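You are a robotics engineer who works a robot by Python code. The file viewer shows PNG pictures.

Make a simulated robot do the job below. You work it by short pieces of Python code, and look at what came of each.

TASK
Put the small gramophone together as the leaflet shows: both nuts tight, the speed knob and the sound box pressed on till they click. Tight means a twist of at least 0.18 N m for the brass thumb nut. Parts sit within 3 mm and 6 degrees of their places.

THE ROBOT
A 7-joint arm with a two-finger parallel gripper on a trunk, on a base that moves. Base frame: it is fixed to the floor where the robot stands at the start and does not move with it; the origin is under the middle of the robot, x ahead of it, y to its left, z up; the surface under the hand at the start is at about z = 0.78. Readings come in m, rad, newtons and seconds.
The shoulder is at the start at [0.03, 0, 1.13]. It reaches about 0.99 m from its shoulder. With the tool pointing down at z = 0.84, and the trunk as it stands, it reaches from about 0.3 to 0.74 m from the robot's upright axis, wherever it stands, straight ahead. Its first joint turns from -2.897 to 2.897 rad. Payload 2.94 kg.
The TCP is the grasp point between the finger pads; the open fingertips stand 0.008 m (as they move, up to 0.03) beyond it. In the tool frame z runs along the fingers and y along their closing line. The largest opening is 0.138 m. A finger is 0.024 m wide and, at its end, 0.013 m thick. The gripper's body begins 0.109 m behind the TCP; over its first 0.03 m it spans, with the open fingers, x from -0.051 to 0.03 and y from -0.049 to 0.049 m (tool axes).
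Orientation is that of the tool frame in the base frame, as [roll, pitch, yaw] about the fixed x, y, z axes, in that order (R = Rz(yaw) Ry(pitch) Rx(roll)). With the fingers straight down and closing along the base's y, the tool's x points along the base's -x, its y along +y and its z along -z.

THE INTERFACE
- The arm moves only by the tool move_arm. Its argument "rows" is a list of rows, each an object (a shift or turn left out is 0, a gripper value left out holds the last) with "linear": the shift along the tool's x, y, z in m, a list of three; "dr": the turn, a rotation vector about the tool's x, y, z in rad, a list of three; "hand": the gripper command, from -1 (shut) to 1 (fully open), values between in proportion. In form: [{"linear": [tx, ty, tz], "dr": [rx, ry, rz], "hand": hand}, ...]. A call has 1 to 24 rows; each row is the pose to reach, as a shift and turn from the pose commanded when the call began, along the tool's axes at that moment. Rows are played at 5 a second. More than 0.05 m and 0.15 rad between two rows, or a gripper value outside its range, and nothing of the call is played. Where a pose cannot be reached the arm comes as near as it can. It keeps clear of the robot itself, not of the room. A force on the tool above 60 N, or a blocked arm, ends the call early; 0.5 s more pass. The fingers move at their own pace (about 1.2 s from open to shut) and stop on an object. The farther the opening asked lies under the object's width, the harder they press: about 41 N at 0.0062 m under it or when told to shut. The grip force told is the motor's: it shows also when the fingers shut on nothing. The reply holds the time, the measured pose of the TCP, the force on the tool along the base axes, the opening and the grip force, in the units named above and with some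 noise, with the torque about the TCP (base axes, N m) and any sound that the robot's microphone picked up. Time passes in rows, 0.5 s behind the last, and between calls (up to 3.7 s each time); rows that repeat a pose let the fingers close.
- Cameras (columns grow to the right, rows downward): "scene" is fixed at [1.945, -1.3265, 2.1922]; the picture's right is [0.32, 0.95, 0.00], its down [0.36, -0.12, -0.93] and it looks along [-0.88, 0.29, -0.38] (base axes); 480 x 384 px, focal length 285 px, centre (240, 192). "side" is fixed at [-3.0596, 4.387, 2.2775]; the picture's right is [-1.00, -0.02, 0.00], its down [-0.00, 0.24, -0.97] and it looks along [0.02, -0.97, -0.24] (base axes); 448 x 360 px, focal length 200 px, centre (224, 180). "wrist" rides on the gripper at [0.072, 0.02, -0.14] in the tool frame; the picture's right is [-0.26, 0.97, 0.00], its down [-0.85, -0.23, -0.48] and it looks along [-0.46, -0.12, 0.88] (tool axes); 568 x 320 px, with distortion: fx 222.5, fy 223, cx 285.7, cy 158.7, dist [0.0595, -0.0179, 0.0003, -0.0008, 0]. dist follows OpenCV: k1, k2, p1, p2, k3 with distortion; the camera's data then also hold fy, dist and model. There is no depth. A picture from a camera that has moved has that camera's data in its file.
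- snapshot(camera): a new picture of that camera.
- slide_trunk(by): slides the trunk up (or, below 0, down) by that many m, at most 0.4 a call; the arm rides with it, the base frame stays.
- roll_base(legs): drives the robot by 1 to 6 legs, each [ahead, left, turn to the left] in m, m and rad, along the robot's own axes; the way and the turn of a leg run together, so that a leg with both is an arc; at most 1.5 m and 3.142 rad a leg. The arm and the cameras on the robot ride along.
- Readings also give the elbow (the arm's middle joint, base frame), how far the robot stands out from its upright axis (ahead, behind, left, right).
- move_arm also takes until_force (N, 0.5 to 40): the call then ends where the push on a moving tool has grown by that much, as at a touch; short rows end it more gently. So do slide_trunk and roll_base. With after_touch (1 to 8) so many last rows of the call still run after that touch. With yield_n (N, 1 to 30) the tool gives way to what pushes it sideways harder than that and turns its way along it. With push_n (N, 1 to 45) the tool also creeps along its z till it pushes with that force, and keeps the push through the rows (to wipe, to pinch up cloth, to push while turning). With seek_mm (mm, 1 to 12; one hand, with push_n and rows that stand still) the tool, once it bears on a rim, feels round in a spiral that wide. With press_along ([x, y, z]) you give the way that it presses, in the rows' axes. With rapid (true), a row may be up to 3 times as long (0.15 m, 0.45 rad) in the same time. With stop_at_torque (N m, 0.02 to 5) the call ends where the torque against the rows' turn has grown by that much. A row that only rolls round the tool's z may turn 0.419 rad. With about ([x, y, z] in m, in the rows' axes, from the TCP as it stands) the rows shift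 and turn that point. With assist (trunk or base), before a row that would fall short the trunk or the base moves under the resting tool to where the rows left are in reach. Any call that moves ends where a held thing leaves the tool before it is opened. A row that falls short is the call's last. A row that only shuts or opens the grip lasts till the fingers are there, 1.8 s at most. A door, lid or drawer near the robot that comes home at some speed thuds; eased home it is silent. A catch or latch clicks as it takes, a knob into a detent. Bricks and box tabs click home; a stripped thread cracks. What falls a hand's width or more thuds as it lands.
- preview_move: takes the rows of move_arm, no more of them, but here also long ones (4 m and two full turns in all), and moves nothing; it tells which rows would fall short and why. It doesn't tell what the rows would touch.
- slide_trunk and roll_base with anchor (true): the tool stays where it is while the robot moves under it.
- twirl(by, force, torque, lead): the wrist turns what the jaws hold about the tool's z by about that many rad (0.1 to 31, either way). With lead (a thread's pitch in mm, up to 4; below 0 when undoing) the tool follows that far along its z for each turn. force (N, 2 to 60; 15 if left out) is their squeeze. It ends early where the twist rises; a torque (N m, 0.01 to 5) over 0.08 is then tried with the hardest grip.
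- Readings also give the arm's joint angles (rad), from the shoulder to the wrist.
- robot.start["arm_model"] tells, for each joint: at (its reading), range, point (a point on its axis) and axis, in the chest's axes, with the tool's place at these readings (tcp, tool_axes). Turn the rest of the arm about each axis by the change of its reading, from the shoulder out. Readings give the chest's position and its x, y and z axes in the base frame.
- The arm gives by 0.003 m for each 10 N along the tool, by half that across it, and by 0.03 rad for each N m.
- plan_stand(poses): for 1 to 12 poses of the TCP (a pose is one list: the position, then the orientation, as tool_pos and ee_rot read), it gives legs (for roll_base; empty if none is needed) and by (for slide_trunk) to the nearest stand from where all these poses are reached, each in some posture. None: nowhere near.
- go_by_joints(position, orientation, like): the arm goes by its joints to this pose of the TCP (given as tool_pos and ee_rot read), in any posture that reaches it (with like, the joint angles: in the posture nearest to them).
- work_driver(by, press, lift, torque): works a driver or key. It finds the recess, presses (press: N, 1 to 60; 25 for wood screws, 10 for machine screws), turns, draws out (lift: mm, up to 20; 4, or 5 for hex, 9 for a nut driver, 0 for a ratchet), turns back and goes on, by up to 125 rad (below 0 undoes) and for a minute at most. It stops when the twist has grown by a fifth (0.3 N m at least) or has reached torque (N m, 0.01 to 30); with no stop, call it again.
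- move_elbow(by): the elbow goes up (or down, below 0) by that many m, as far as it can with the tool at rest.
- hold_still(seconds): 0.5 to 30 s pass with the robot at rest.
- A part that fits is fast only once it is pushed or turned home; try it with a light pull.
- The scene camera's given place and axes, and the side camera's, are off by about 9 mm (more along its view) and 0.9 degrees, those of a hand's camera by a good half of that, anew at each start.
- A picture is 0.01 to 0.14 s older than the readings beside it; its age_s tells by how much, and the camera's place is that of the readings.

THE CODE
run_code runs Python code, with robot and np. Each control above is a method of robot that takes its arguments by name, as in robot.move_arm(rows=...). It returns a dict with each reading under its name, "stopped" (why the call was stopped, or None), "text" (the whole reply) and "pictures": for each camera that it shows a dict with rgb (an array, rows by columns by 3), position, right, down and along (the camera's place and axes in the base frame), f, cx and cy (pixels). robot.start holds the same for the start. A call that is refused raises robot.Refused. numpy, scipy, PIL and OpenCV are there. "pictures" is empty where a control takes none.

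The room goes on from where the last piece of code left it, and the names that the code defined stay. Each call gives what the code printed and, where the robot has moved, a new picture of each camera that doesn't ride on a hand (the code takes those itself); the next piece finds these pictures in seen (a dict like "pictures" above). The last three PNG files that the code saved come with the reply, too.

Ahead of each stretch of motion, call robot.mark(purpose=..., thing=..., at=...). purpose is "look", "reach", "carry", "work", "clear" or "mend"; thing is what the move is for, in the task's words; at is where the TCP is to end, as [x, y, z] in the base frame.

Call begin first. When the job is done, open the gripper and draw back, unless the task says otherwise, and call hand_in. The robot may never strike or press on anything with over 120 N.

Request:
begin()

```text
The code runs in /workdir/runs/start0.
t: 0.0
tool_pos: [0.4825, 0.0177, 1.1873]
ee_rot: [-3.141, 0.003, 3.141]
ft_force: [0.4, 0.5, 0.6]
torque: [0.01, -0.03, 0.0]
gripper_width: 0.1378
grip_force: 0.1
joint angles: [-0.436, 0.208, -0.475, 1.531, 0.096, 1.426, -0.044]
elbow: [0.1318, 0.0308, 1.4776]
trunk travel left (down, up): [-0.35, 0.104]
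robot x, y, heading: [-0.0026, -0.0022, 0.002]
stands out: [0.533, 0.283, 0.283, 0.283]
chest position: [0.0011, -0.0006, 1.1293]
chest axes: [[1.0, 0.0, 0.0], [0.0, 1.0, 0.0], [0.0, 0.0, 1.0]]
at 0 s; pictures: scene, side
```

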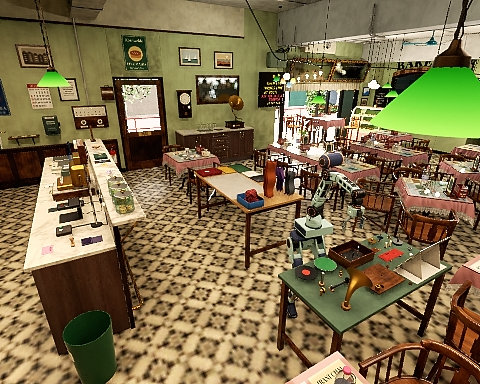

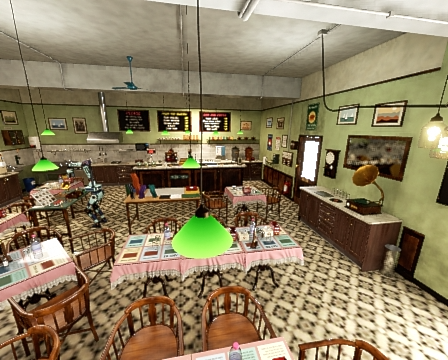

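```python
from PIL import Image
import cv2, json
print(robot.start.keys())
print(robot.start['arm_model'])
r=robot.snapshot(camera='wrist')
print(r['text'])
p=r['pictures']['wrist']
print({k:v for k,v in p.items() if k!='rgb'})
def save(p,name,s=2,crop=None):
    a=p['rgb'] if isinstance(p,dict) else p
    a=np.asarray(a).astype(np.uint8)
    if crop: a=a[crop[1]:crop[3],crop[0]:crop[2]]
    Image.fromarray(a).resize((int(a.shape[1]*s),int(a.shape[0]*s)),Image.LANCZOS).save(name)
save(p,'w0.png',2.5)
w0=p
s0=robot.start['pictures']['scene']
save(s0,'s0.png',7,(270,200,460,350))
```

```text
dict_keys(['stopped', 'text', 't', 'tool_pos', 'ee_rot', 'ft_force', 'torque', 'gripper_width', 'grip_force', 'joint angles', 'elbow', 'trunk travel left (down, up)', 'robot x, y, heading', 'stands out', 'chest position', 'chest axes', 'pictures', 'arm_model'])
{'at': [-0.43703, 0.20787, -0.4756, 1.53065, 0.09547, 1.42524, -0.04381], 'range': [[-2.86234, 2.86234], [-1.46608, 2.05949], [-2.56563, 2.56563], [0.03491, 2.56563], [-2.86234, 2.86234], [-2.00713, 2.00713], [-3.00197, 3.00197]], 'point': [[0.03, 0.0, -0.14], [0.03, 0.0, 0.0], [0.0502, 0.0094, 0.1057], [0.1309, 0.0299, 0.346], [0.2467, 0.0281, 0.3635], [0.482, 0.0178, 0.3292], [0.482, 0.0178, 0.2592]], 'axis': [[0.0, 0.0, -1.0], [-0.4232, 0.906, 0.0], [0.187, 0.0873, 0.9785], [0.0296, 0.9951, -0.0945], [0.9886, -0.043, -0.1441], [0.0435, 0.9991, -0.0001], [0.001, -0.0001, -1.0]], 'slides': [False, False, False, False, False, False, False], 'tcp': [0.4822, 0.0178, 0.0572], 'tool_axes': [[-1.0, -0.0004, -0.001], [-0.0004, 1.0, -0.0001], [0.001, -0.0001, -1.0]]}
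taken
{'position': array([0.4093, 0.0357, 1.3277]), 'right': array([ 2.624e-01,  9.650e-01, -4.000e-04]), 'down': array([ 0.8483, -0.2305,  0.4767]), 'along': array([ 0.46  , -0.1254, -0.879 ]), 'f': 222.5, 'cx': 285.7, 'cy': 158.7, 'fy': 223.0, 'dist': array([ 0.0595, -0.0179,  0.0003, -0.0008,  0.    ]), 'model': 'radial', 'age_s': 0.044}
at 0 s; pictures: w0.png, s0.png
```

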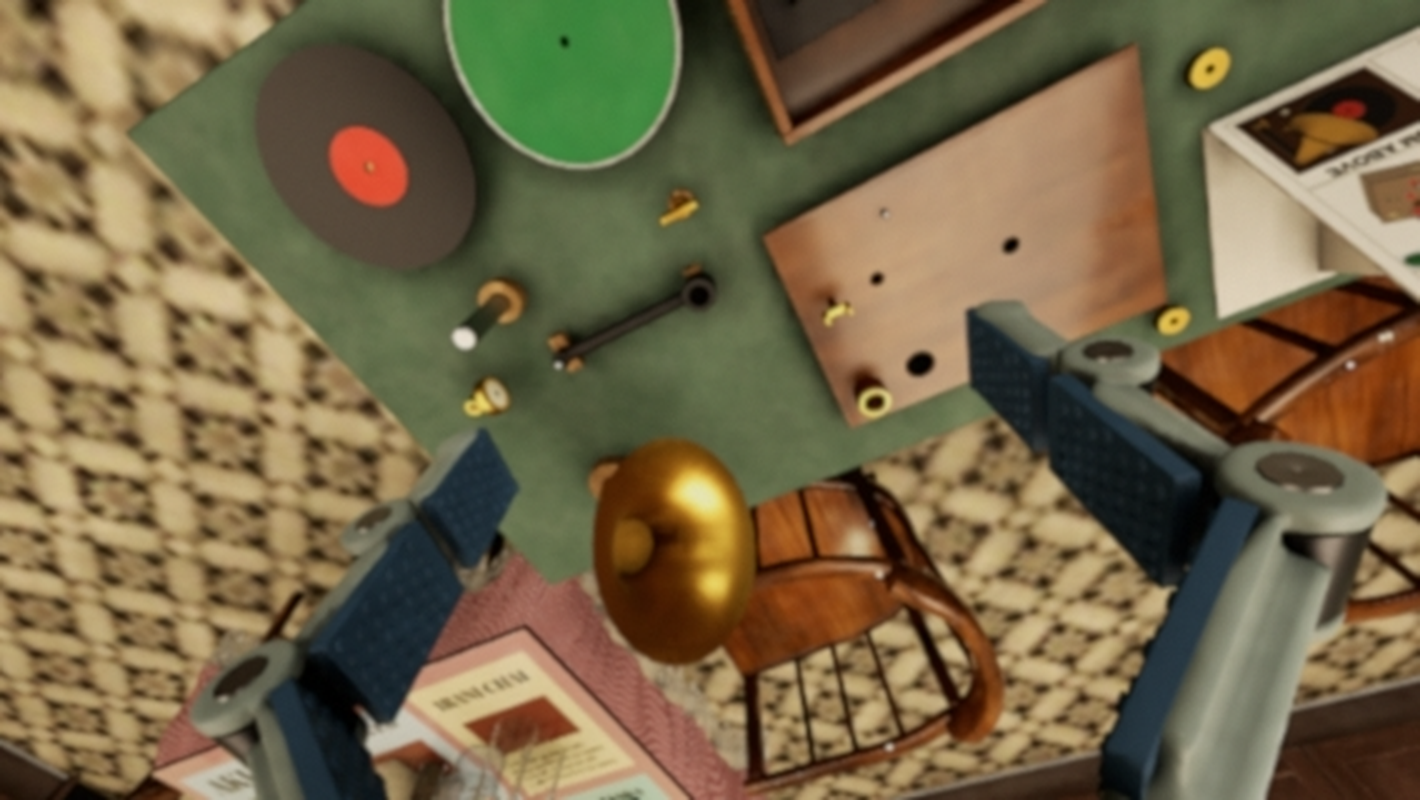

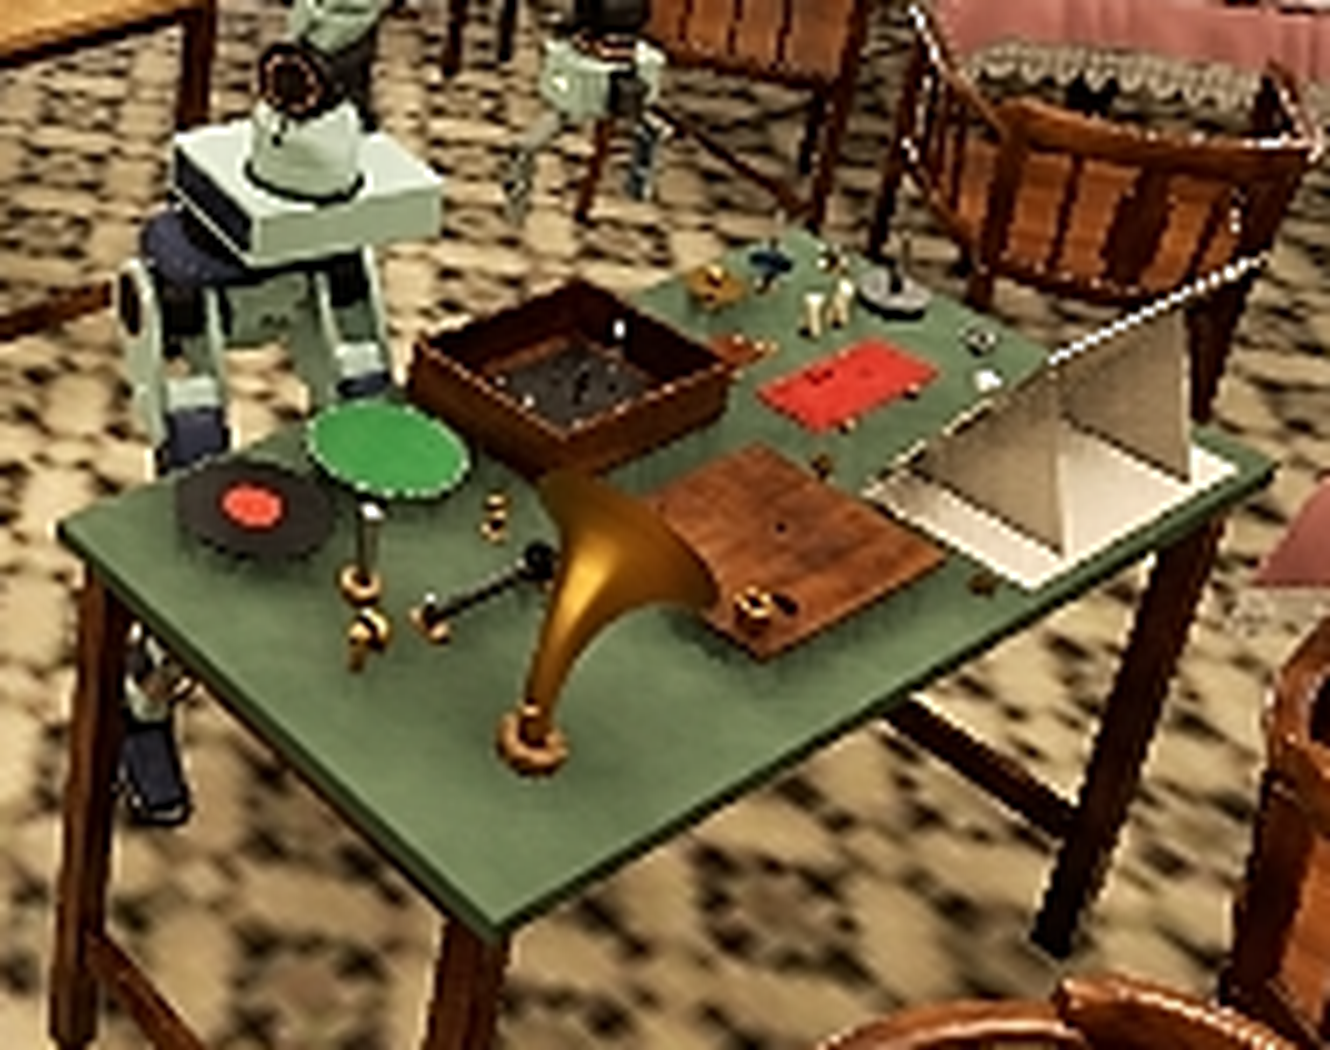

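```python
from scipy.spatial.transform import Rotation as Rot, Slerp
np.set_printoptions(precision=4,suppress=True,linewidth=160)
def camR(p): 
    M=np.array([p['right'],p['down'],p['along']],float)
    U,_,Vt=np.linalg.svd(M); return U@Vt
def KD(p):
    K=np.array([[p['f'],0,p['cx']],[0,p.get('fy',p['f']),p['cy']],[0,0,1.]])
    return K,np.array(p.get('dist',np.zeros(5)),float)
def proj(p,X):
    X=np.asarray(X,float); sh=X.shape[:-1]
    c=(X.reshape(-1,3)-p['position'])@camR(p).T
    K,d=KD(p)
    z=np.where(c[:,2]>1e-4,c[:,2],np.nan)
    x=c[:,0]/z;y=c[:,1]/z;r2=x*x+y*y
    r2c=np.where(r2<3.2,r2,np.nan)
    k=1+d[0]*r2c+d[1]*r2**2+d[4]*r2**3
    xd=x*k+2*d[2]*x*y+d[3]*(r2+2*x*x); yd=y*k+d[2]*(r2+2*y*y)+2*d[3]*x*y
    return np.stack([K[0,0]*xd+K[0,2],K[1,1]*yd+K[1,2]],-1).reshape(*sh,2)
def ray(p,uv):
    K,d=KD(p)
    n=cv2.undistortPointsIter(np.array(uv,float).reshape(-1,1,2),K,d,None,None,(3,50,1e-9)).reshape(-1,2)
    v=np.c_[n,np.ones(len(n))]@camR(p)
    v/=np.linalg.norm(v,axis=1)[:,None]
    return v[0] if np.ndim(uv)==1 else v
def onz(p,uv,z):
    v=ray(p,uv); o=np.array(p['position'])
    return o+v*((z-o[2])/v[...,2])[...,None] if v.ndim>1 else o+v*(z-o[2])/v[2]
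def tri(obs):
    A=np.zeros((3,3));b=np.zeros(3)
    for p,uv in obs:
        v=ray(p,uv);M=np.eye(3)-np.outer(v,v);A+=M;b+=M@p['position']
    X=np.linalg.solve(A,b)
    return X,[np.round(proj(p,X)-np.array(uv),1) for p,uv in obs]
def ortho(p,z,x0,x1,y0,y1,res=0.001,name=None,grid=0.05):
    # picture: up = +x, left = +y
    xs=np.arange(x1,x0,-res);ys=np.arange(y1,y0,-res)
    G=np.stack(list(np.meshgrid(xs,ys,indexing='ij'))+[np.full((len(xs),len(ys)),z)],-1)
    uv=np.nan_to_num(proj(p,G),nan=-100).astype(np.float32)
    im=cv2.remap(np.asarray(p['rgb']).astype(np.uint8),uv[...,0],uv[...,1],cv2.INTER_CUBIC)
    im=np.ascontiguousarray(im)
    if grid:
        for x in np.arange(np.ceil(x0/grid)*grid,x1,grid):
            i=int(round((x1-x)/res)); cv2.putText(im,'%.3f'%x,(2,i+4),0,0.4,(255,255,255),1)
            for y in np.arange(np.ceil(y0/grid)*grid,y1,grid):
                j=int(round((y1-y)/res)); cv2.drawMarker(im,(j,i),(0,255,255),cv2.MARKER_CROSS,5,1)
        for y in np.arange(np.ceil(y0/grid)*grid,y1,grid):
            j=int(round((y1-y)/res)); cv2.putText(im,'%.2f'%y,(j-16,12),0,0.4,(255,255,255),1)
    if name: Image.fromarray(im).save(name)
    return im
ortho(w0,0.78,0.2,1.05,-0.7,0.75,0.001,'o0.png')
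ortho(s0,0.78,0.2,1.05,-0.7,0.75,0.001,'o1.png')
print(robot.start['ee_rot'],robot.start['tool_pos'])
```

```text
[-3.141, 0.003, 3.141] [0.4825, 0.0177, 1.1873]
at 0 s; pictures: o0.png, o1.png
```

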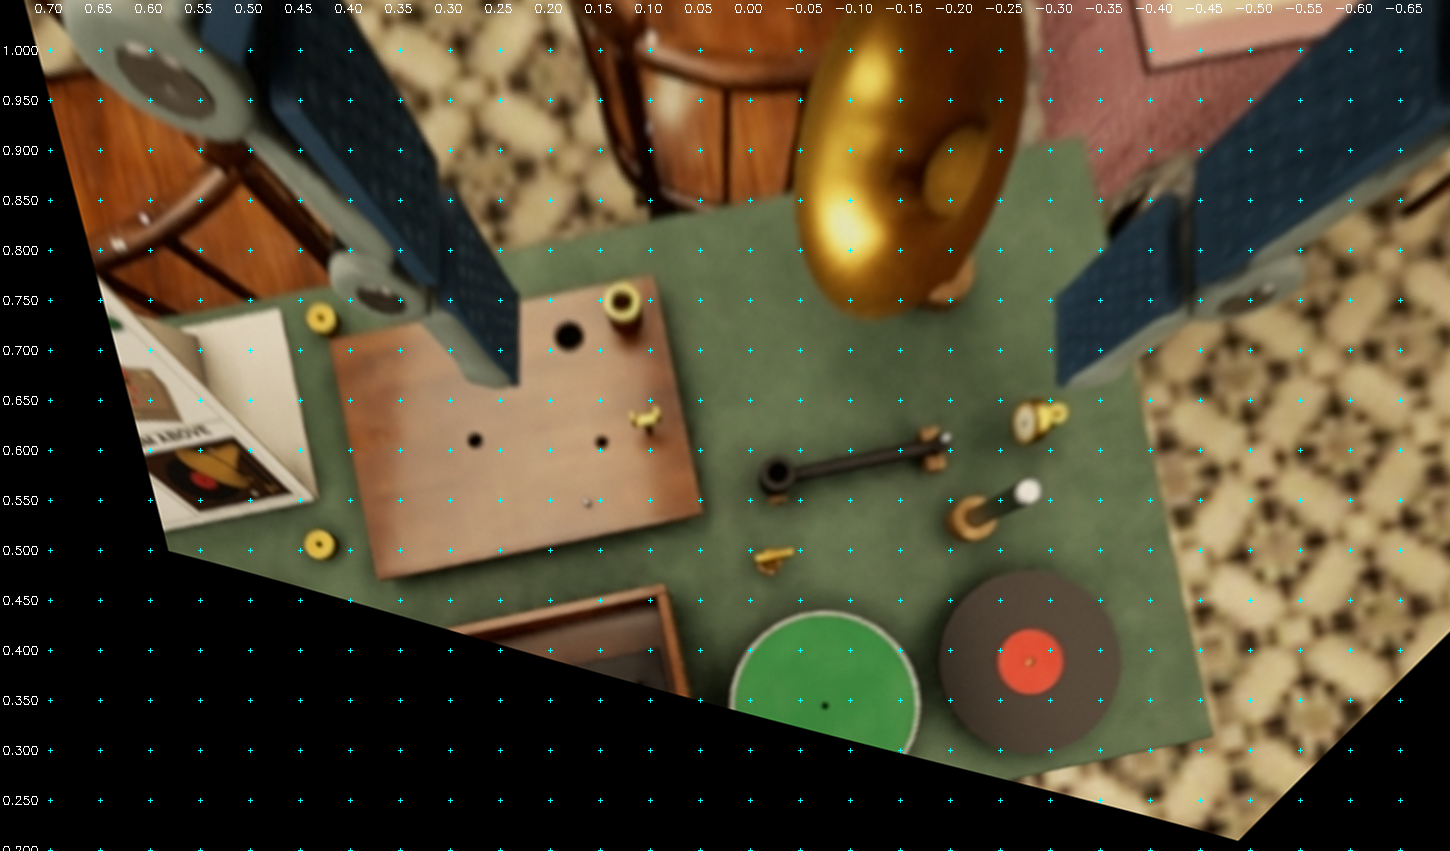

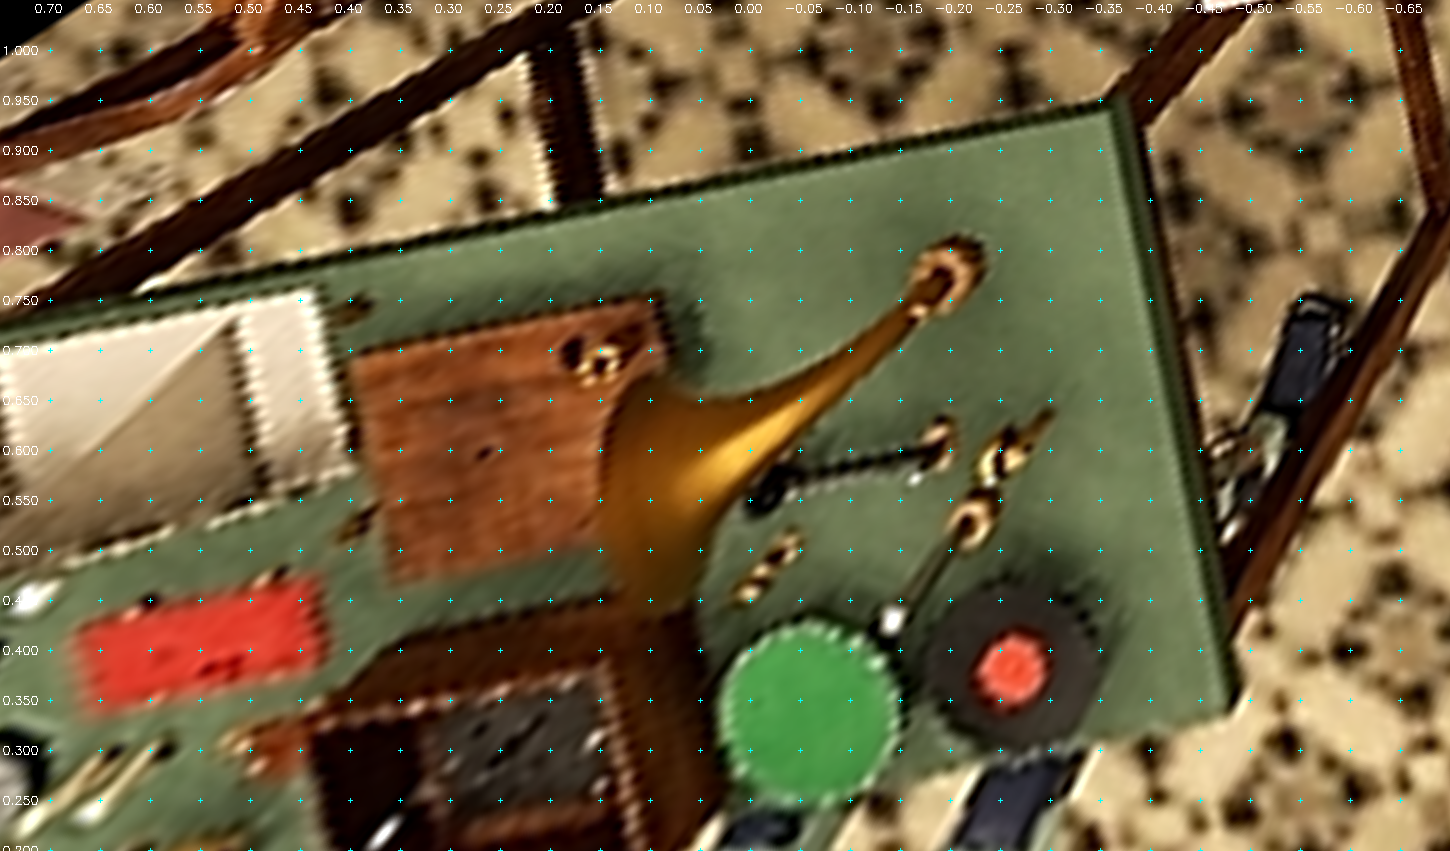

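```python
ortho(s0,0.78,-0.15,1.0,-0.1,1.2,0.001,'o1.png')
# leaflet corners: near-right lower, far-right upper, far-left upper
def S(u,v): return (270+(u+.5)/7-.5,200+(v+.5)/7-.5)
print(onz(s0,S(862,493),0.785), onz(s0,S(1035,590),0.78),onz(s0,S(1237,465),0.78))
for z in (0.95,1.0,1.05):
    print(z,onz(s0,S(1050,362),z),onz(s0,S(1268,258),z))
print(onz(w0,(1205/2.5,128/2.5),0.785))
v=ray(w0,(1419/2.5,300/2.5));print(v)
print(robot.start['pictures']['scene'].keys())
```

```text
[0.5832 0.392  0.785 ] [0.7634 0.4428 0.78  ] [0.6749 0.8457 0.78  ]
0.95 [0.6288 0.5644 0.95  ] [0.5454 1.0011 0.95  ]
1.0 [0.6818 0.4883 1.    ] [0.6017 0.9074 1.    ]
1.05 [0.7347 0.4122 1.05  ] [0.6581 0.8137 1.05  ]
[0.5518 0.4312 0.785 ]
[ 0.4032  0.6849 -0.607 ]
dict_keys(['position', 'right', 'down', 'along', 'f', 'cx', 'cy', 'age_s', 'rgb'])
at 0 s; pictures: o1.png
```

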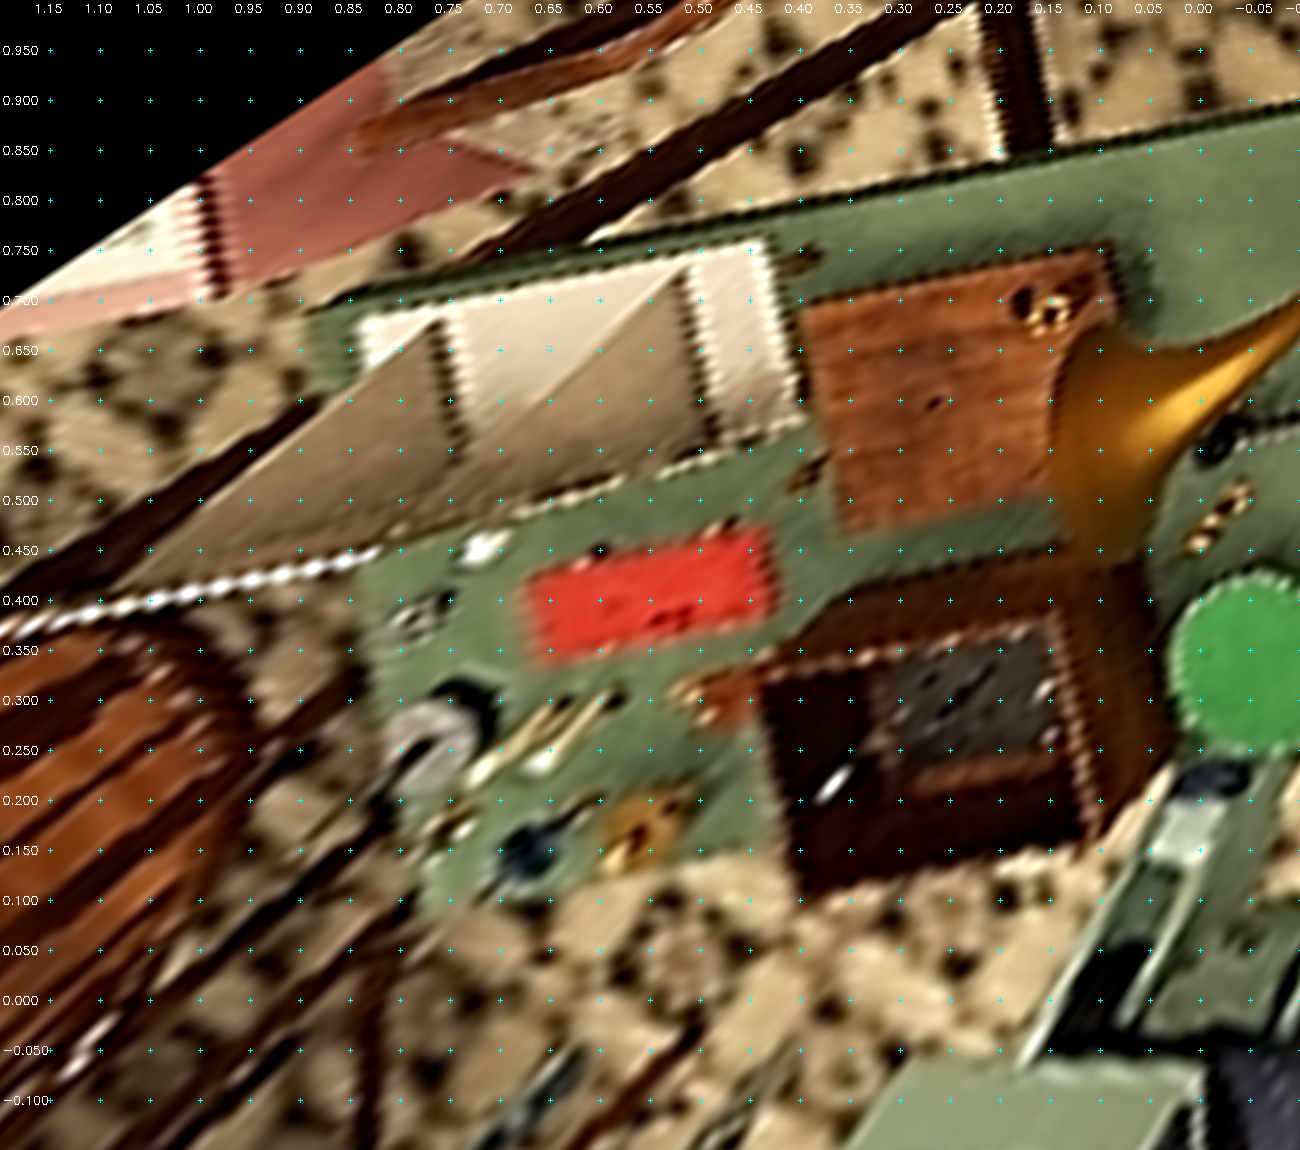

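```python
import pickle
LAST={'r':robot.start}
def upd(r,show=True):
    LAST['r']=r
    if show:
        R=Rot.from_euler('xyz',r['ee_rot']).as_matrix()
        print('t%.1f'%r['t'],'pos',r['tool_pos'],'yaw %.1f'%np.degrees(np.arctan2(-R[0,1],R[1,1])),'z',np.round(R[:,2],3),'F',r['ft_force'],'T',r['torque'],'w',r['gripper_width'],'g',r['grip_force'],'| stop:',r['stopped'])
        known=('t:','tool_pos','ee_rot','ft_force','torque:','gripper_width','grip_force','joint angles','elbow','trunk travel','robot x','stands out','chest')
        ex=[l for l in r['text'].split('\n') if not l.startswith(known)]
        if ex: print('   ',' / '.join(ex))
    return r
def cur():
    r=LAST['r']; return np.array(r['tool_pos'],float),Rot.from_euler('xyz',r['ee_rot'])
R0=Rot.from_matrix(np.diag([-1.,1,-1]))
def ori(yaw,tilt=0,tdir=None):
    """tool down, turned by yaw (deg); fingers tipped by tilt (deg) toward heading tdir (default: yaw)"""
    R=Rot.from_euler('z',yaw,degrees=True)*R0
    if tilt:
        h=np.radians(yaw if tdir is None else tdir)
        R=Rot.from_rotvec(np.radians(tilt)*np.array([np.sin(h),-np.cos(h),0]))*R
    return R
def H(w): return float(np.clip(2*w/0.138-1,-1,1))
def path(wps,step=0.045,astep=0.13,rnd=0.04,ease=True,start=None,nmin=1):
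    """wps: list of (pos,R); gives evenly timed poses along the polyline with rounded corners"""
    p0,Q0=start or cur()
    P=[p0]+[np.array(w[0],float) for w in wps]; Q=[Q0]
    for w in wps: Q.append(w[1] if w[1] is not None else Q[-1])
    L=[max(np.linalg.norm(P[i+1]-P[i])/step,(Q[i].inv()*Q[i+1]).magnitude()/astep,1e-3) for i in range(len(wps))]
    T=np.r_[0,np.cumsum(L)]; sl=Slerp(T,Rot.concatenate(Q)); P=np.array(P)
    def at(t):
        p=np.array([np.interp(t,T,P[:,k]) for k in range(3)])
        for i in range(1,len(T)-1):
            h=min(rnd/step,L[i-1]/2,L[i]/2)
            if h>0 and abs(t-T[i])<h:
                a=P[i]+(P[i-1]-P[i])*h/L[i-1]; b=P[i]+(P[i+1]-P[i])*h/L[i]; u=(t-T[i]+h)/(2*h)
                p=(1-u)**2*a+2*u*(1-u)*P[i]+u*u*b
        return p,sl(min(t,T[-1]))
    tot=T[-1]
    if ease and tot>1.2:
        n=int(np.ceil(tot+1.1)); w=np.ones(n); w[0]=0.55; w[-1]=0.35
    else:
        n=max(int(np.ceil(tot)),nmin); w=np.ones(n)
    return [at(t) for t in np.cumsum(w)/w.sum()*tot]
def torows(poses,hand=None,base=None):
    p0,Q0=base or cur(); rows=[]
    for i,(p,Q) in enumerate(poses):
        row={'linear':[float(x) for x in Q0.inv().apply(p-p0)],'dr':[float(x) for x in (Q0.inv()*Q).as_rotvec()]}
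        h=hand[i] if isinstance(hand,(list,np.ndarray)) else hand
        if h is not None: row['hand']=float(h)
        rows.append(row)
    return rows
def go(wps,hand=None,step=0.045,astep=0.13,rnd=0.04,ease=True,nmin=1,hold=0,show=True,**kw):
    ps=path(wps,step,astep,rnd,ease,nmin=nmin); ps+= [ps[-1]]*hold
    hs=[hand(i/(max(len(ps)-1,1))) for i in range(len(ps))] if callable(hand) else [hand]*len(ps)
    base=cur()
    while ps:
        k=len(ps) if len(ps)<=24 else min(24,(len(ps)+1)//2)
        r=robot.move_arm(rows=torows(ps[:k],hs[:k],base),**kw); upd(r,show and (k==len(ps) or bool(r['stopped'])))
        base=ps[k-1]; ps=ps[k:]; hs=hs[k:]
        if r['stopped']: break
    return r
def prev(wps):
    ps=[(np.array(p,float),Q) for p,Q in wps]
    r=robot.preview_move(rows=torows(ps)); print(r['text']); return r
PICS={}
def snap(name,s=2.5,rot=False,n=1):
    ims=[]
    for i in range(n):
        r=robot.snapshot(camera='wrist'); p=dict(r['pictures']['wrist']); ims.append(np.asarray(p['rgb']).astype(np.float32))
    p['rgb']=np.clip(np.mean(ims,0)+.5,0,255).astype(np.uint8); p['f32']=np.mean(ims,0)
    p['tcp']=cur(); p['w']=LAST['r']['gripper_width']; PICS[name]=p
    pickle.dump(p,open('pic_%s.pkl'%name,'wb'))
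    if s: save(p['rgb'][::-1,::-1] if rot else p['rgb'],name+'.png',s)
    return p
w0['tcp']=cur(); PICS['w0']=w0
p0,Q0=cur()
CP=Q0.inv().apply(w0['position']-p0); CR=Q0.inv().as_matrix()@camR(w0).T
print(CP,CR.T)
Qv=ori(26.5,32,11.3)
cam=np.array([0.375,0.605,1.085])
pv=cam-Qv.apply(CP); print(pv,Qv.apply(CR[:,2]))
def vcam(p,Q):
    M=Q.as_matrix()@CR
    return dict(w0,position=np.array(p)+Q.apply(CP),right=M[:,0],down=M[:,1],along=M[:,2])
print(proj(vcam(pv,Qv),np.array([[.55,.43,.785],[.47,.83,.785],[.73,.46,1.03],[.65,.86,1.03]])))
prev([(pv,Qv)])
```

```text
[ 0.0728  0.0179 -0.1406] [[-0.2618  0.9651  0.0006]
 [-0.8498 -0.2303 -0.4741]
 [-0.4574 -0.1246  0.8805]]
[0.51   0.6339 1.0054] [ 0.8518  0.1699 -0.4955]
[[107.0928  -8.7229]
 [460.5724  -8.2066]
 [126.3555 242.0395]
 [432.5906 241.8696]]
every row is in reach
at 0 s; pictures: scene, side
```

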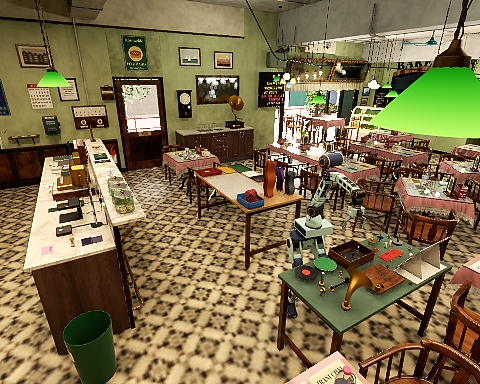

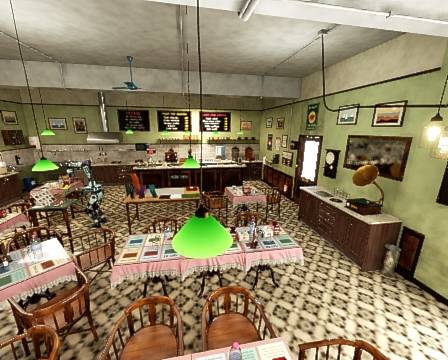

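```python
Qv=ori(26.5,31,11.3)
cam=np.array([0.36,0.603,1.085])
pv=cam-Qv.apply(CP)
robot.mark(purpose='look',thing='leaflet',at=[float(x) for x in pv])
go([(pv,Qv)])
p=snap('L1',3,rot=True,n=4)
print(LAST['r']['joint angles'])
```

```text
t3.7 pos [0.4901, 0.6299, 1.0029] yaw 24.4 z [ 0.501  0.101 -0.86 ] F [-0.1, 0.1, -0.2] T [0.02, 0.03, -0.01] w 0.1378 g 0.1 | stop: None
    joints allow a turn about the tool's z of: [2.443, -3.84]
[-1.15, 1.096, -0.225, 0.663, -0.237, 1.054, 0.7]
at 4 s; pictures: scene, side, L1.png
```

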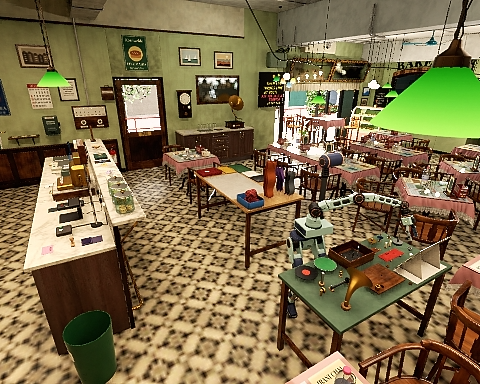

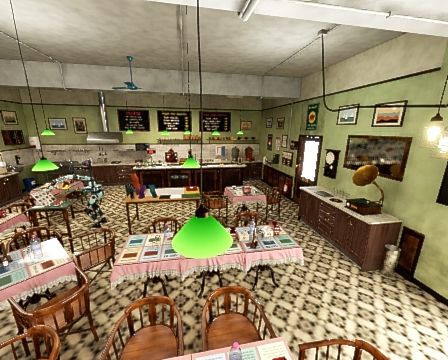

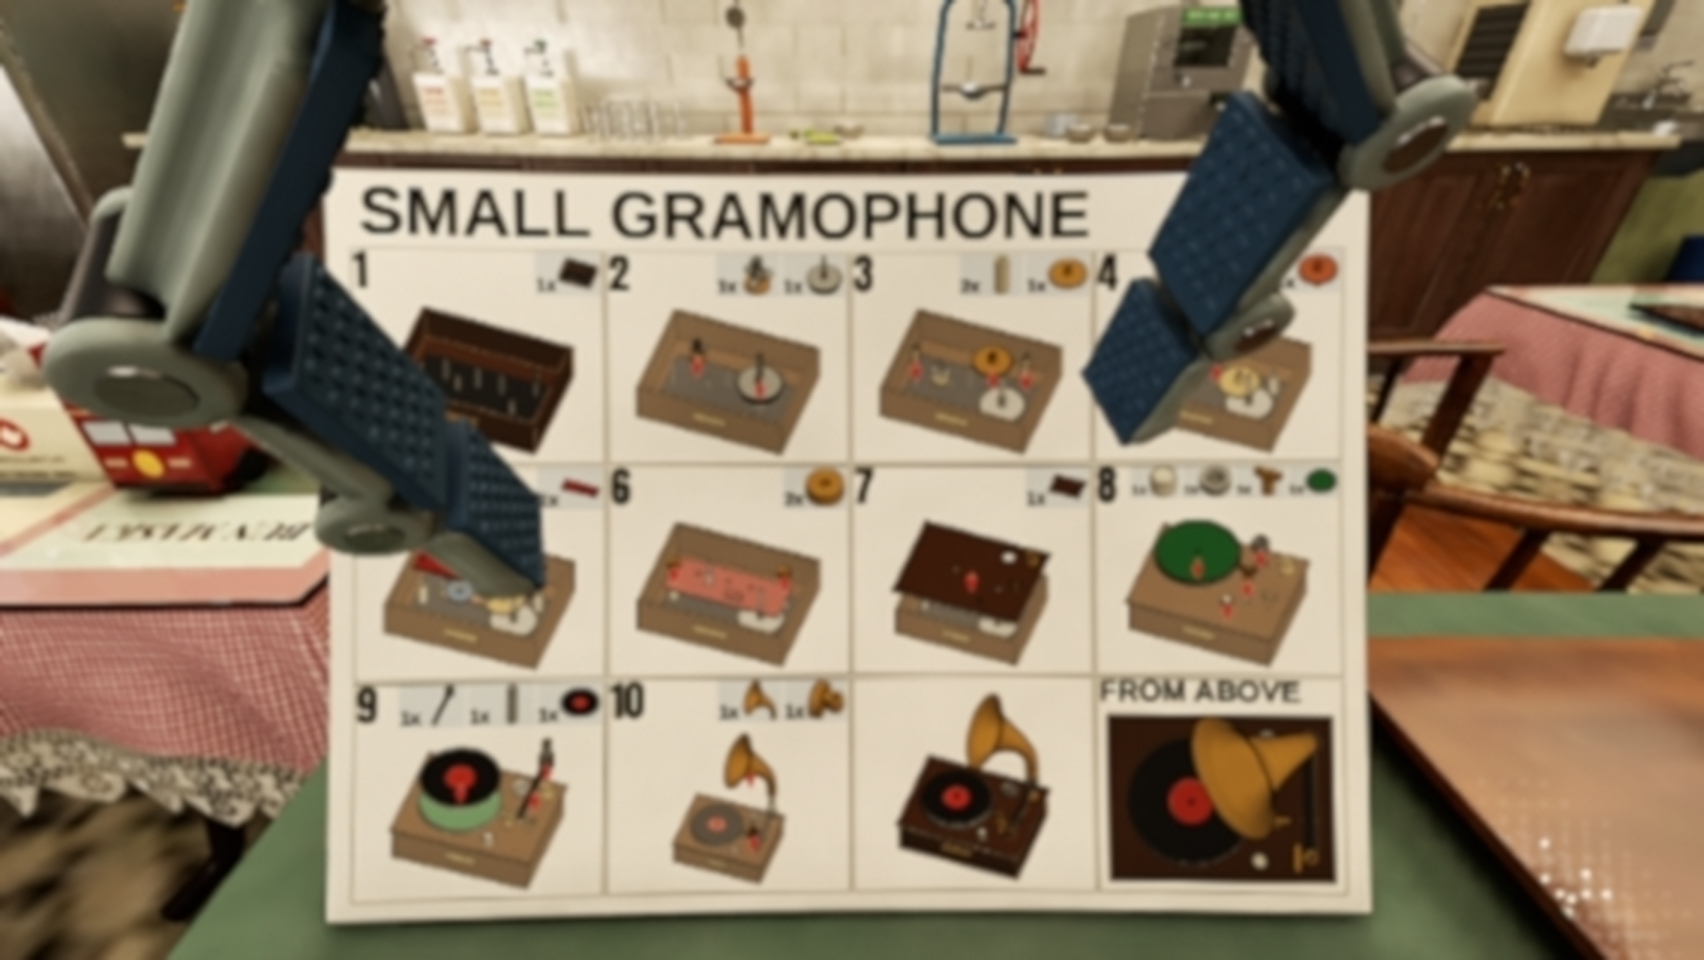

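```python
p=snap('L1',0,n=24)
from scipy.ndimage import gaussian_filter
def sharp(a,sig=1.0,it=25,up=1):
    a=np.asarray(a,np.float32)
    if up>1: a=cv2.resize(a,None,fx=up,fy=up,interpolation=cv2.INTER_CUBIC); sig*=up
    a=np.clip(a,0,255)+8; e=a.copy()
    g=lambda x: cv2.GaussianBlur(x,(0,0),sig,borderType=cv2.BORDER_REFLECT)
    for i in range(it): e*=g(a/np.maximum(g(e),1e-3))
    return np.clip(e-8,0,255)
def zoom(p,box,s,name=None,rot=False,sig=1.0,it=25,gam=1.0):
    a=p.get('f32',p['rgb']).astype(np.float32)
    if sig: a=sharp(a,sig,it)
    a=a[box[1]:box[3],box[0]:box[2]]
    if rot: a=a[::-1,::-1]
    a=np.clip(cv2.resize(a,None,fx=s,fy=s,interpolation=cv2.INTER_CUBIC),0,255)
    a=(255*(a/255)**gam).astype(np.uint8)
    if name: Image.fromarray(a).save(name)
    return a
zoom(p,(110,10,290,245),6,'a.png',True,1.1,40)
zoom(p,(280,10,460,245),6,'b.png',True,1.1,40)
```

```text
at 4 s; pictures: a.png, b.png
```

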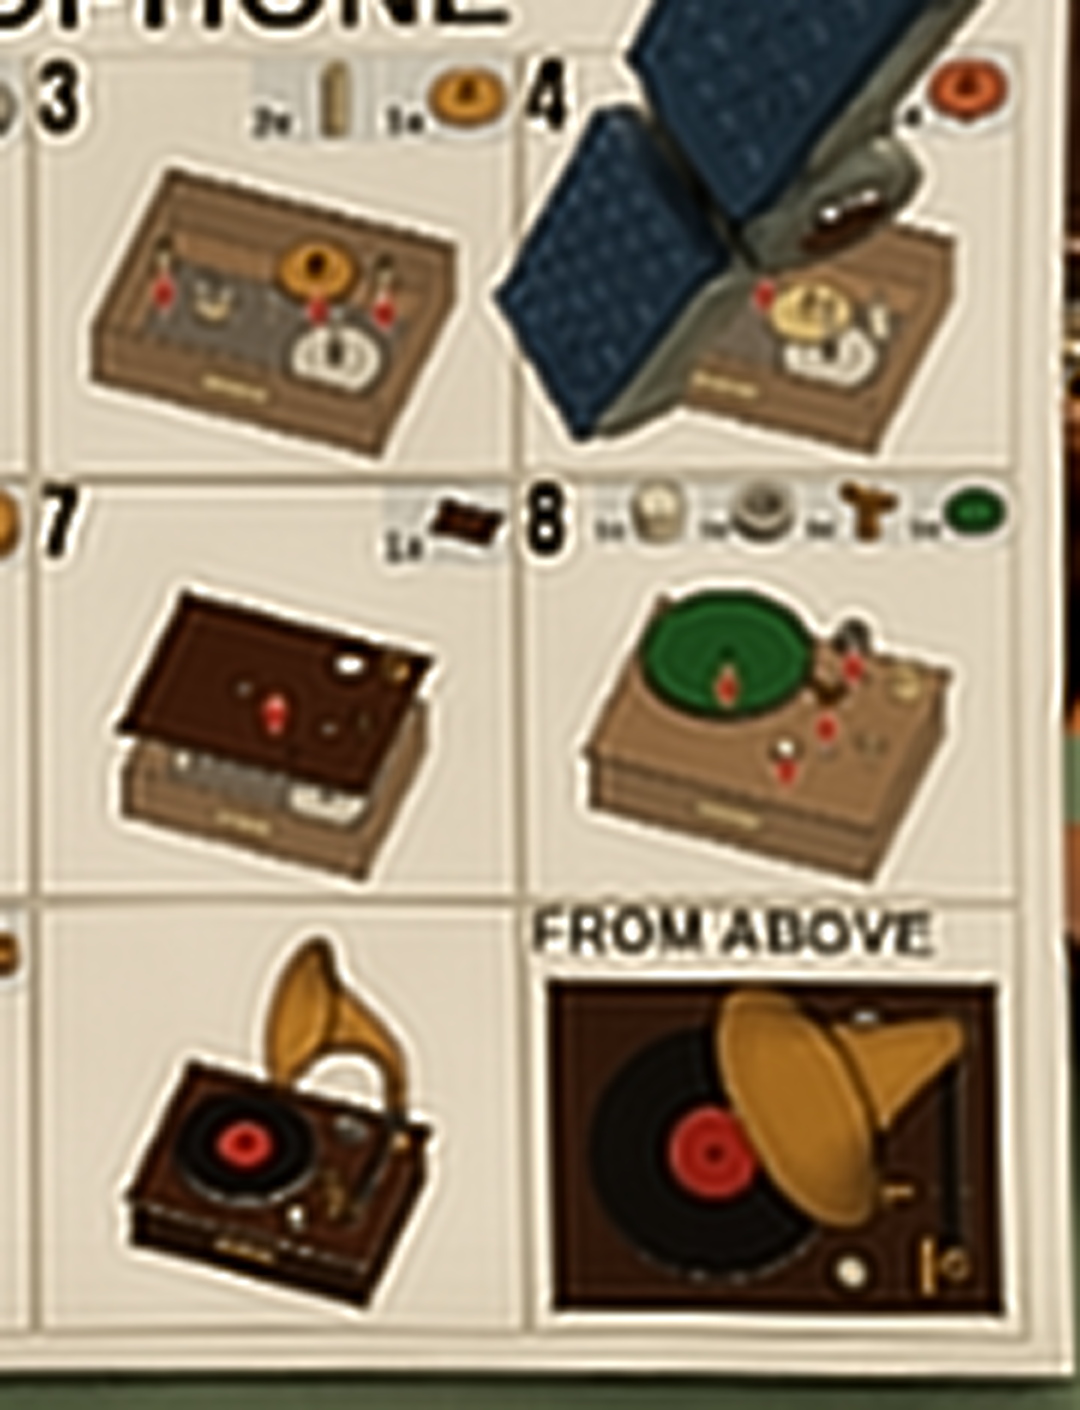

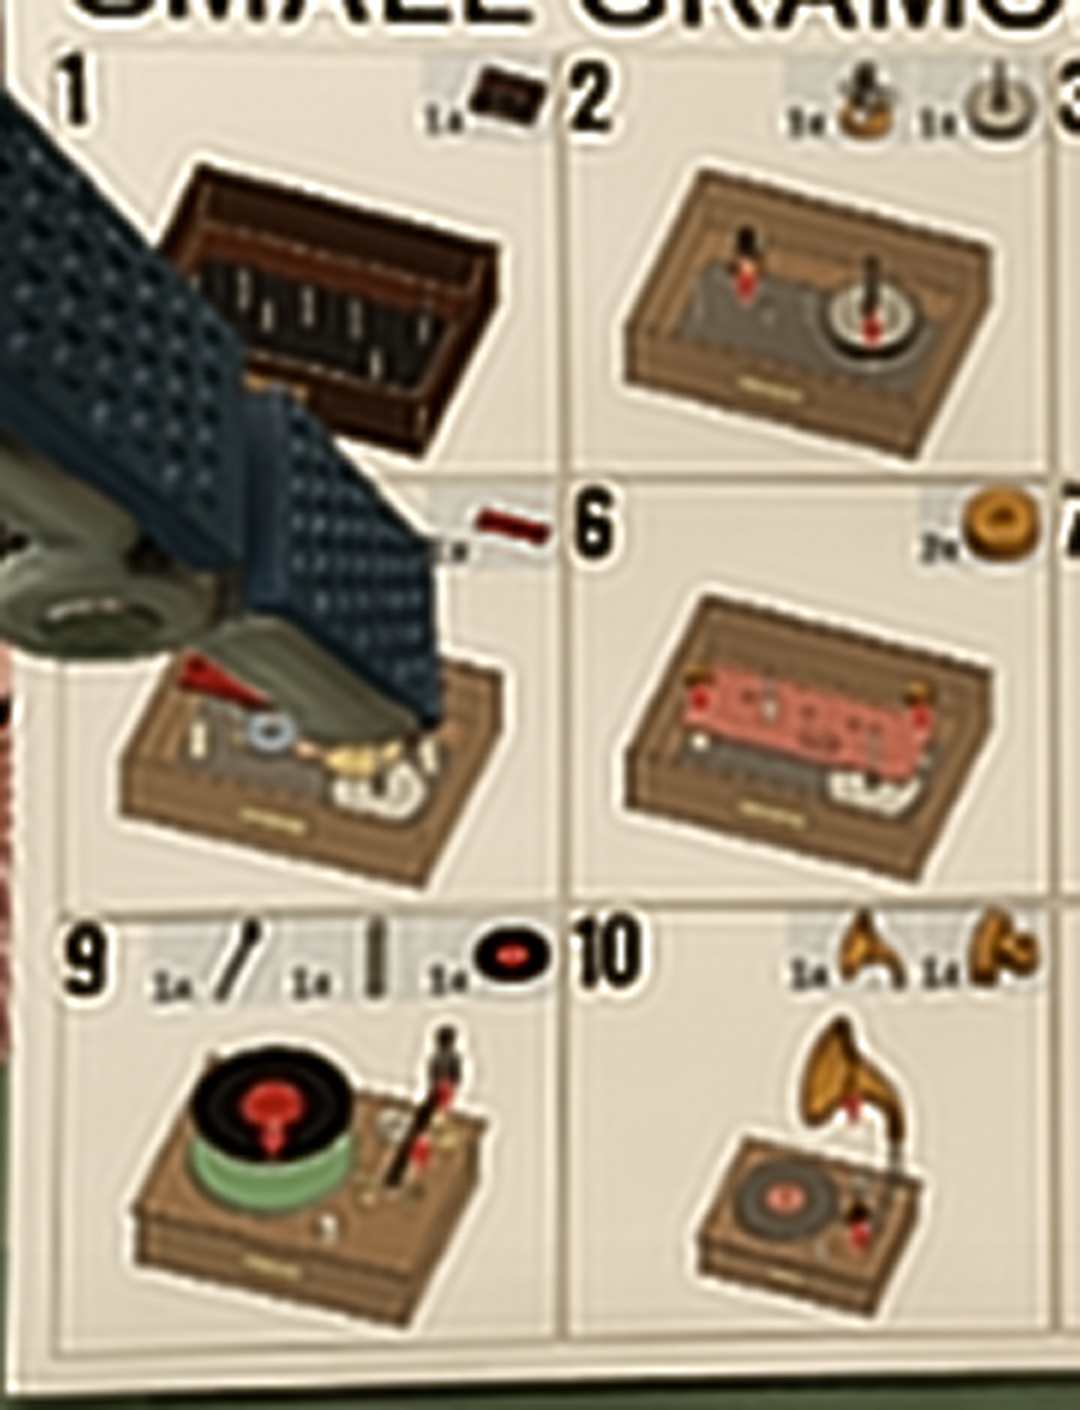

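```python
from scipy.optimize import least_squares
L1=PICS['L1']
def U(x,y,s=3): return (567-((x+.5)/s-.5),319-((y+.5)/s-.5))
cs=np.array([U(327,168),U(1368,175),U(1371,912),U(327,922)])
def corners(q):
    o=np.array([q[0],q[1],0.784]); a=np.array([np.cos(q[2]),np.sin(q[2]),0]); l=np.array([-a[1],a[0],0]); up=a*np.cos(q[3])+np.array([0,0,np.sin(q[3])])
    return np.array([o+l*q[4]+up*q[5],o+up*q[5],o,o+l*q[4]])
s=least_squares(lambda q:(proj(L1,corners(q))-cs).ravel(),[.55,.43,.2,.9,.41,.3]); print(s.x,s.fun); LC=corners(s.x); print(LC)
lup=(LC[1]-LC[2])/s.x[5]; ll=(LC[3]-LC[2])/s.x[4]; ln=np.cross(lup,ll); print(ln)
for tilt,d,h in [(50,0.21,0.22),(55,0.20,0.21),(60,0.19,0.22),(55,0.19,0.2),(60,0.18,0.2),(45,0.21,0.23)]:
    Q=ori(26.5,tilt,11.3); cam=LC[2]+ll*0.2+lup*h+ln*d; pv=cam-Q.apply(CP)
    tips=pv+Q.apply([[.012,.085,.01],[-.012,.085,.01],[.012,-.085,.01],[-.012,-.085,.01],[-.051,0,-.109]])
    print(tilt,d,h,pv,(tips-LC[2])@ln,(tips-LC[2])@lup); print(proj(vcam(pv,Q),np.r_[LC,LC[:2]-0.04*lup]).round().tolist())
```

```text
[0.5541 0.4185 0.206  1.0334 0.4328 0.3087] [ 0.2324 -1.2817  0.2292  1.2933 -0.1986 -0.2963 -0.1989  0.2948]
[[0.6202 0.8744 1.0492]
 [0.7088 0.4508 1.0492]
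 [0.5541 0.4185 0.784 ]
 [0.4656 0.8421 0.784 ]]
[-0.8409 -0.1757  0.5119]
50 0.21 0.22 [0.5993 0.6327 1.0475] [0.0541 0.0504 0.0482 0.0445 0.1588] [0.2368 0.2597 0.28   0.3029 0.3375]
[[527.0, 174.0], [87.0, 174.0], [nan, nan], [nan, nan], [542.0, 134.0], [74.0, 135.0]]
55 0.2 0.21 [0.605  0.6339 1.0475] [0.0462 0.0444 0.0441 0.0424 0.1592] [0.2403 0.2634 0.284  0.3071 0.3316]
[[532.0, 168.0], [82.0, 168.0], [nan, nan], [nan, nan], [552.0, 127.0], [65.0, 128.0]]
60 0.19 0.22 [0.6195 0.6369 1.0648] [0.0393 0.0396 0.0412 0.0415 0.16  ] [0.2635 0.2867 0.3073 0.3305 0.3446]
[[549.0, 142.0], [68.0, 142.0], [nan, nan], [nan, nan], [577.0, 97.0], [45.0, 98.0]]
55 0.19 0.2 [0.6084 0.6346 1.0338] [0.0362 0.0344 0.0341 0.0324 0.1492] [0.2303 0.2534 0.274  0.2971 0.3216]
[[538.0, 182.0], [77.0, 182.0], [nan, nan], [nan, nan], [559.0, 141.0], [60.0, 142.0]]
60 0.18 0.2 [0.6178 0.6366 1.0425] [0.0293 0.0296 0.0312 0.0315 0.15  ] [0.2435 0.2667 0.2873 0.3105 0.3246]
[[548.0, 167.0], [69.0, 167.0], [nan, nan], [nan, nan], [575.0, 125.0], [46.0, 125.0]]
45 0.21 0.23 [0.601  0.6331 1.0426] [0.0533 0.0476 0.0436 0.0379 0.1488] [0.2332 0.2557 0.2757 0.2981 0.3426]
[[532.0, 185.0], [82.0, 185.0], [nan, nan], [nan, nan], [544.0, 143.0], [72.0, 145.0]]
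at 4 s; pictures: none, as the robot has not moved
```

```python
Q=ori(26.8,35,11.8); cam=LC[2]+ll*0.216+lup*0.16+ln*0.218; pv=cam-Q.apply(CP)
tips=pv+Q.apply([[.012,.03,.03],[-.012,.03,.03],[.012,-.03,.03],[-.012,-.03,.03],[-.051,0,-.109]])
print(pv,(tips-LC[2])@ln)
robot.mark(purpose='look',thing='leaflet',at=[float(x) for x in pv])
go([(pv,Q)],hand=H(0.025),step=0.015)
p=snap('L2',0,n=24)
zoom(p,(40,0,300,300),5,'a.png',True,1.1,40)
zoom(p,(280,0,540,300),5,'b.png',True,1.1,40)
```

```text
[0.5455 0.6389 0.9608] [0.0396 0.0301 0.0332 0.0237 0.1382]
t5.5 pos [0.5482, 0.6414, 0.9618] yaw 24.2 z [ 0.56   0.121 -0.82 ] F [-0.4, 0.4, -0.5] T [-0.01, -0.01, 0.0] w 0.0253 g 0.0 | stop: None
    joints allow a turn about the tool's z of: [2.443, -3.665]
at 6 s; pictures: scene, side, a.png, b.png
```

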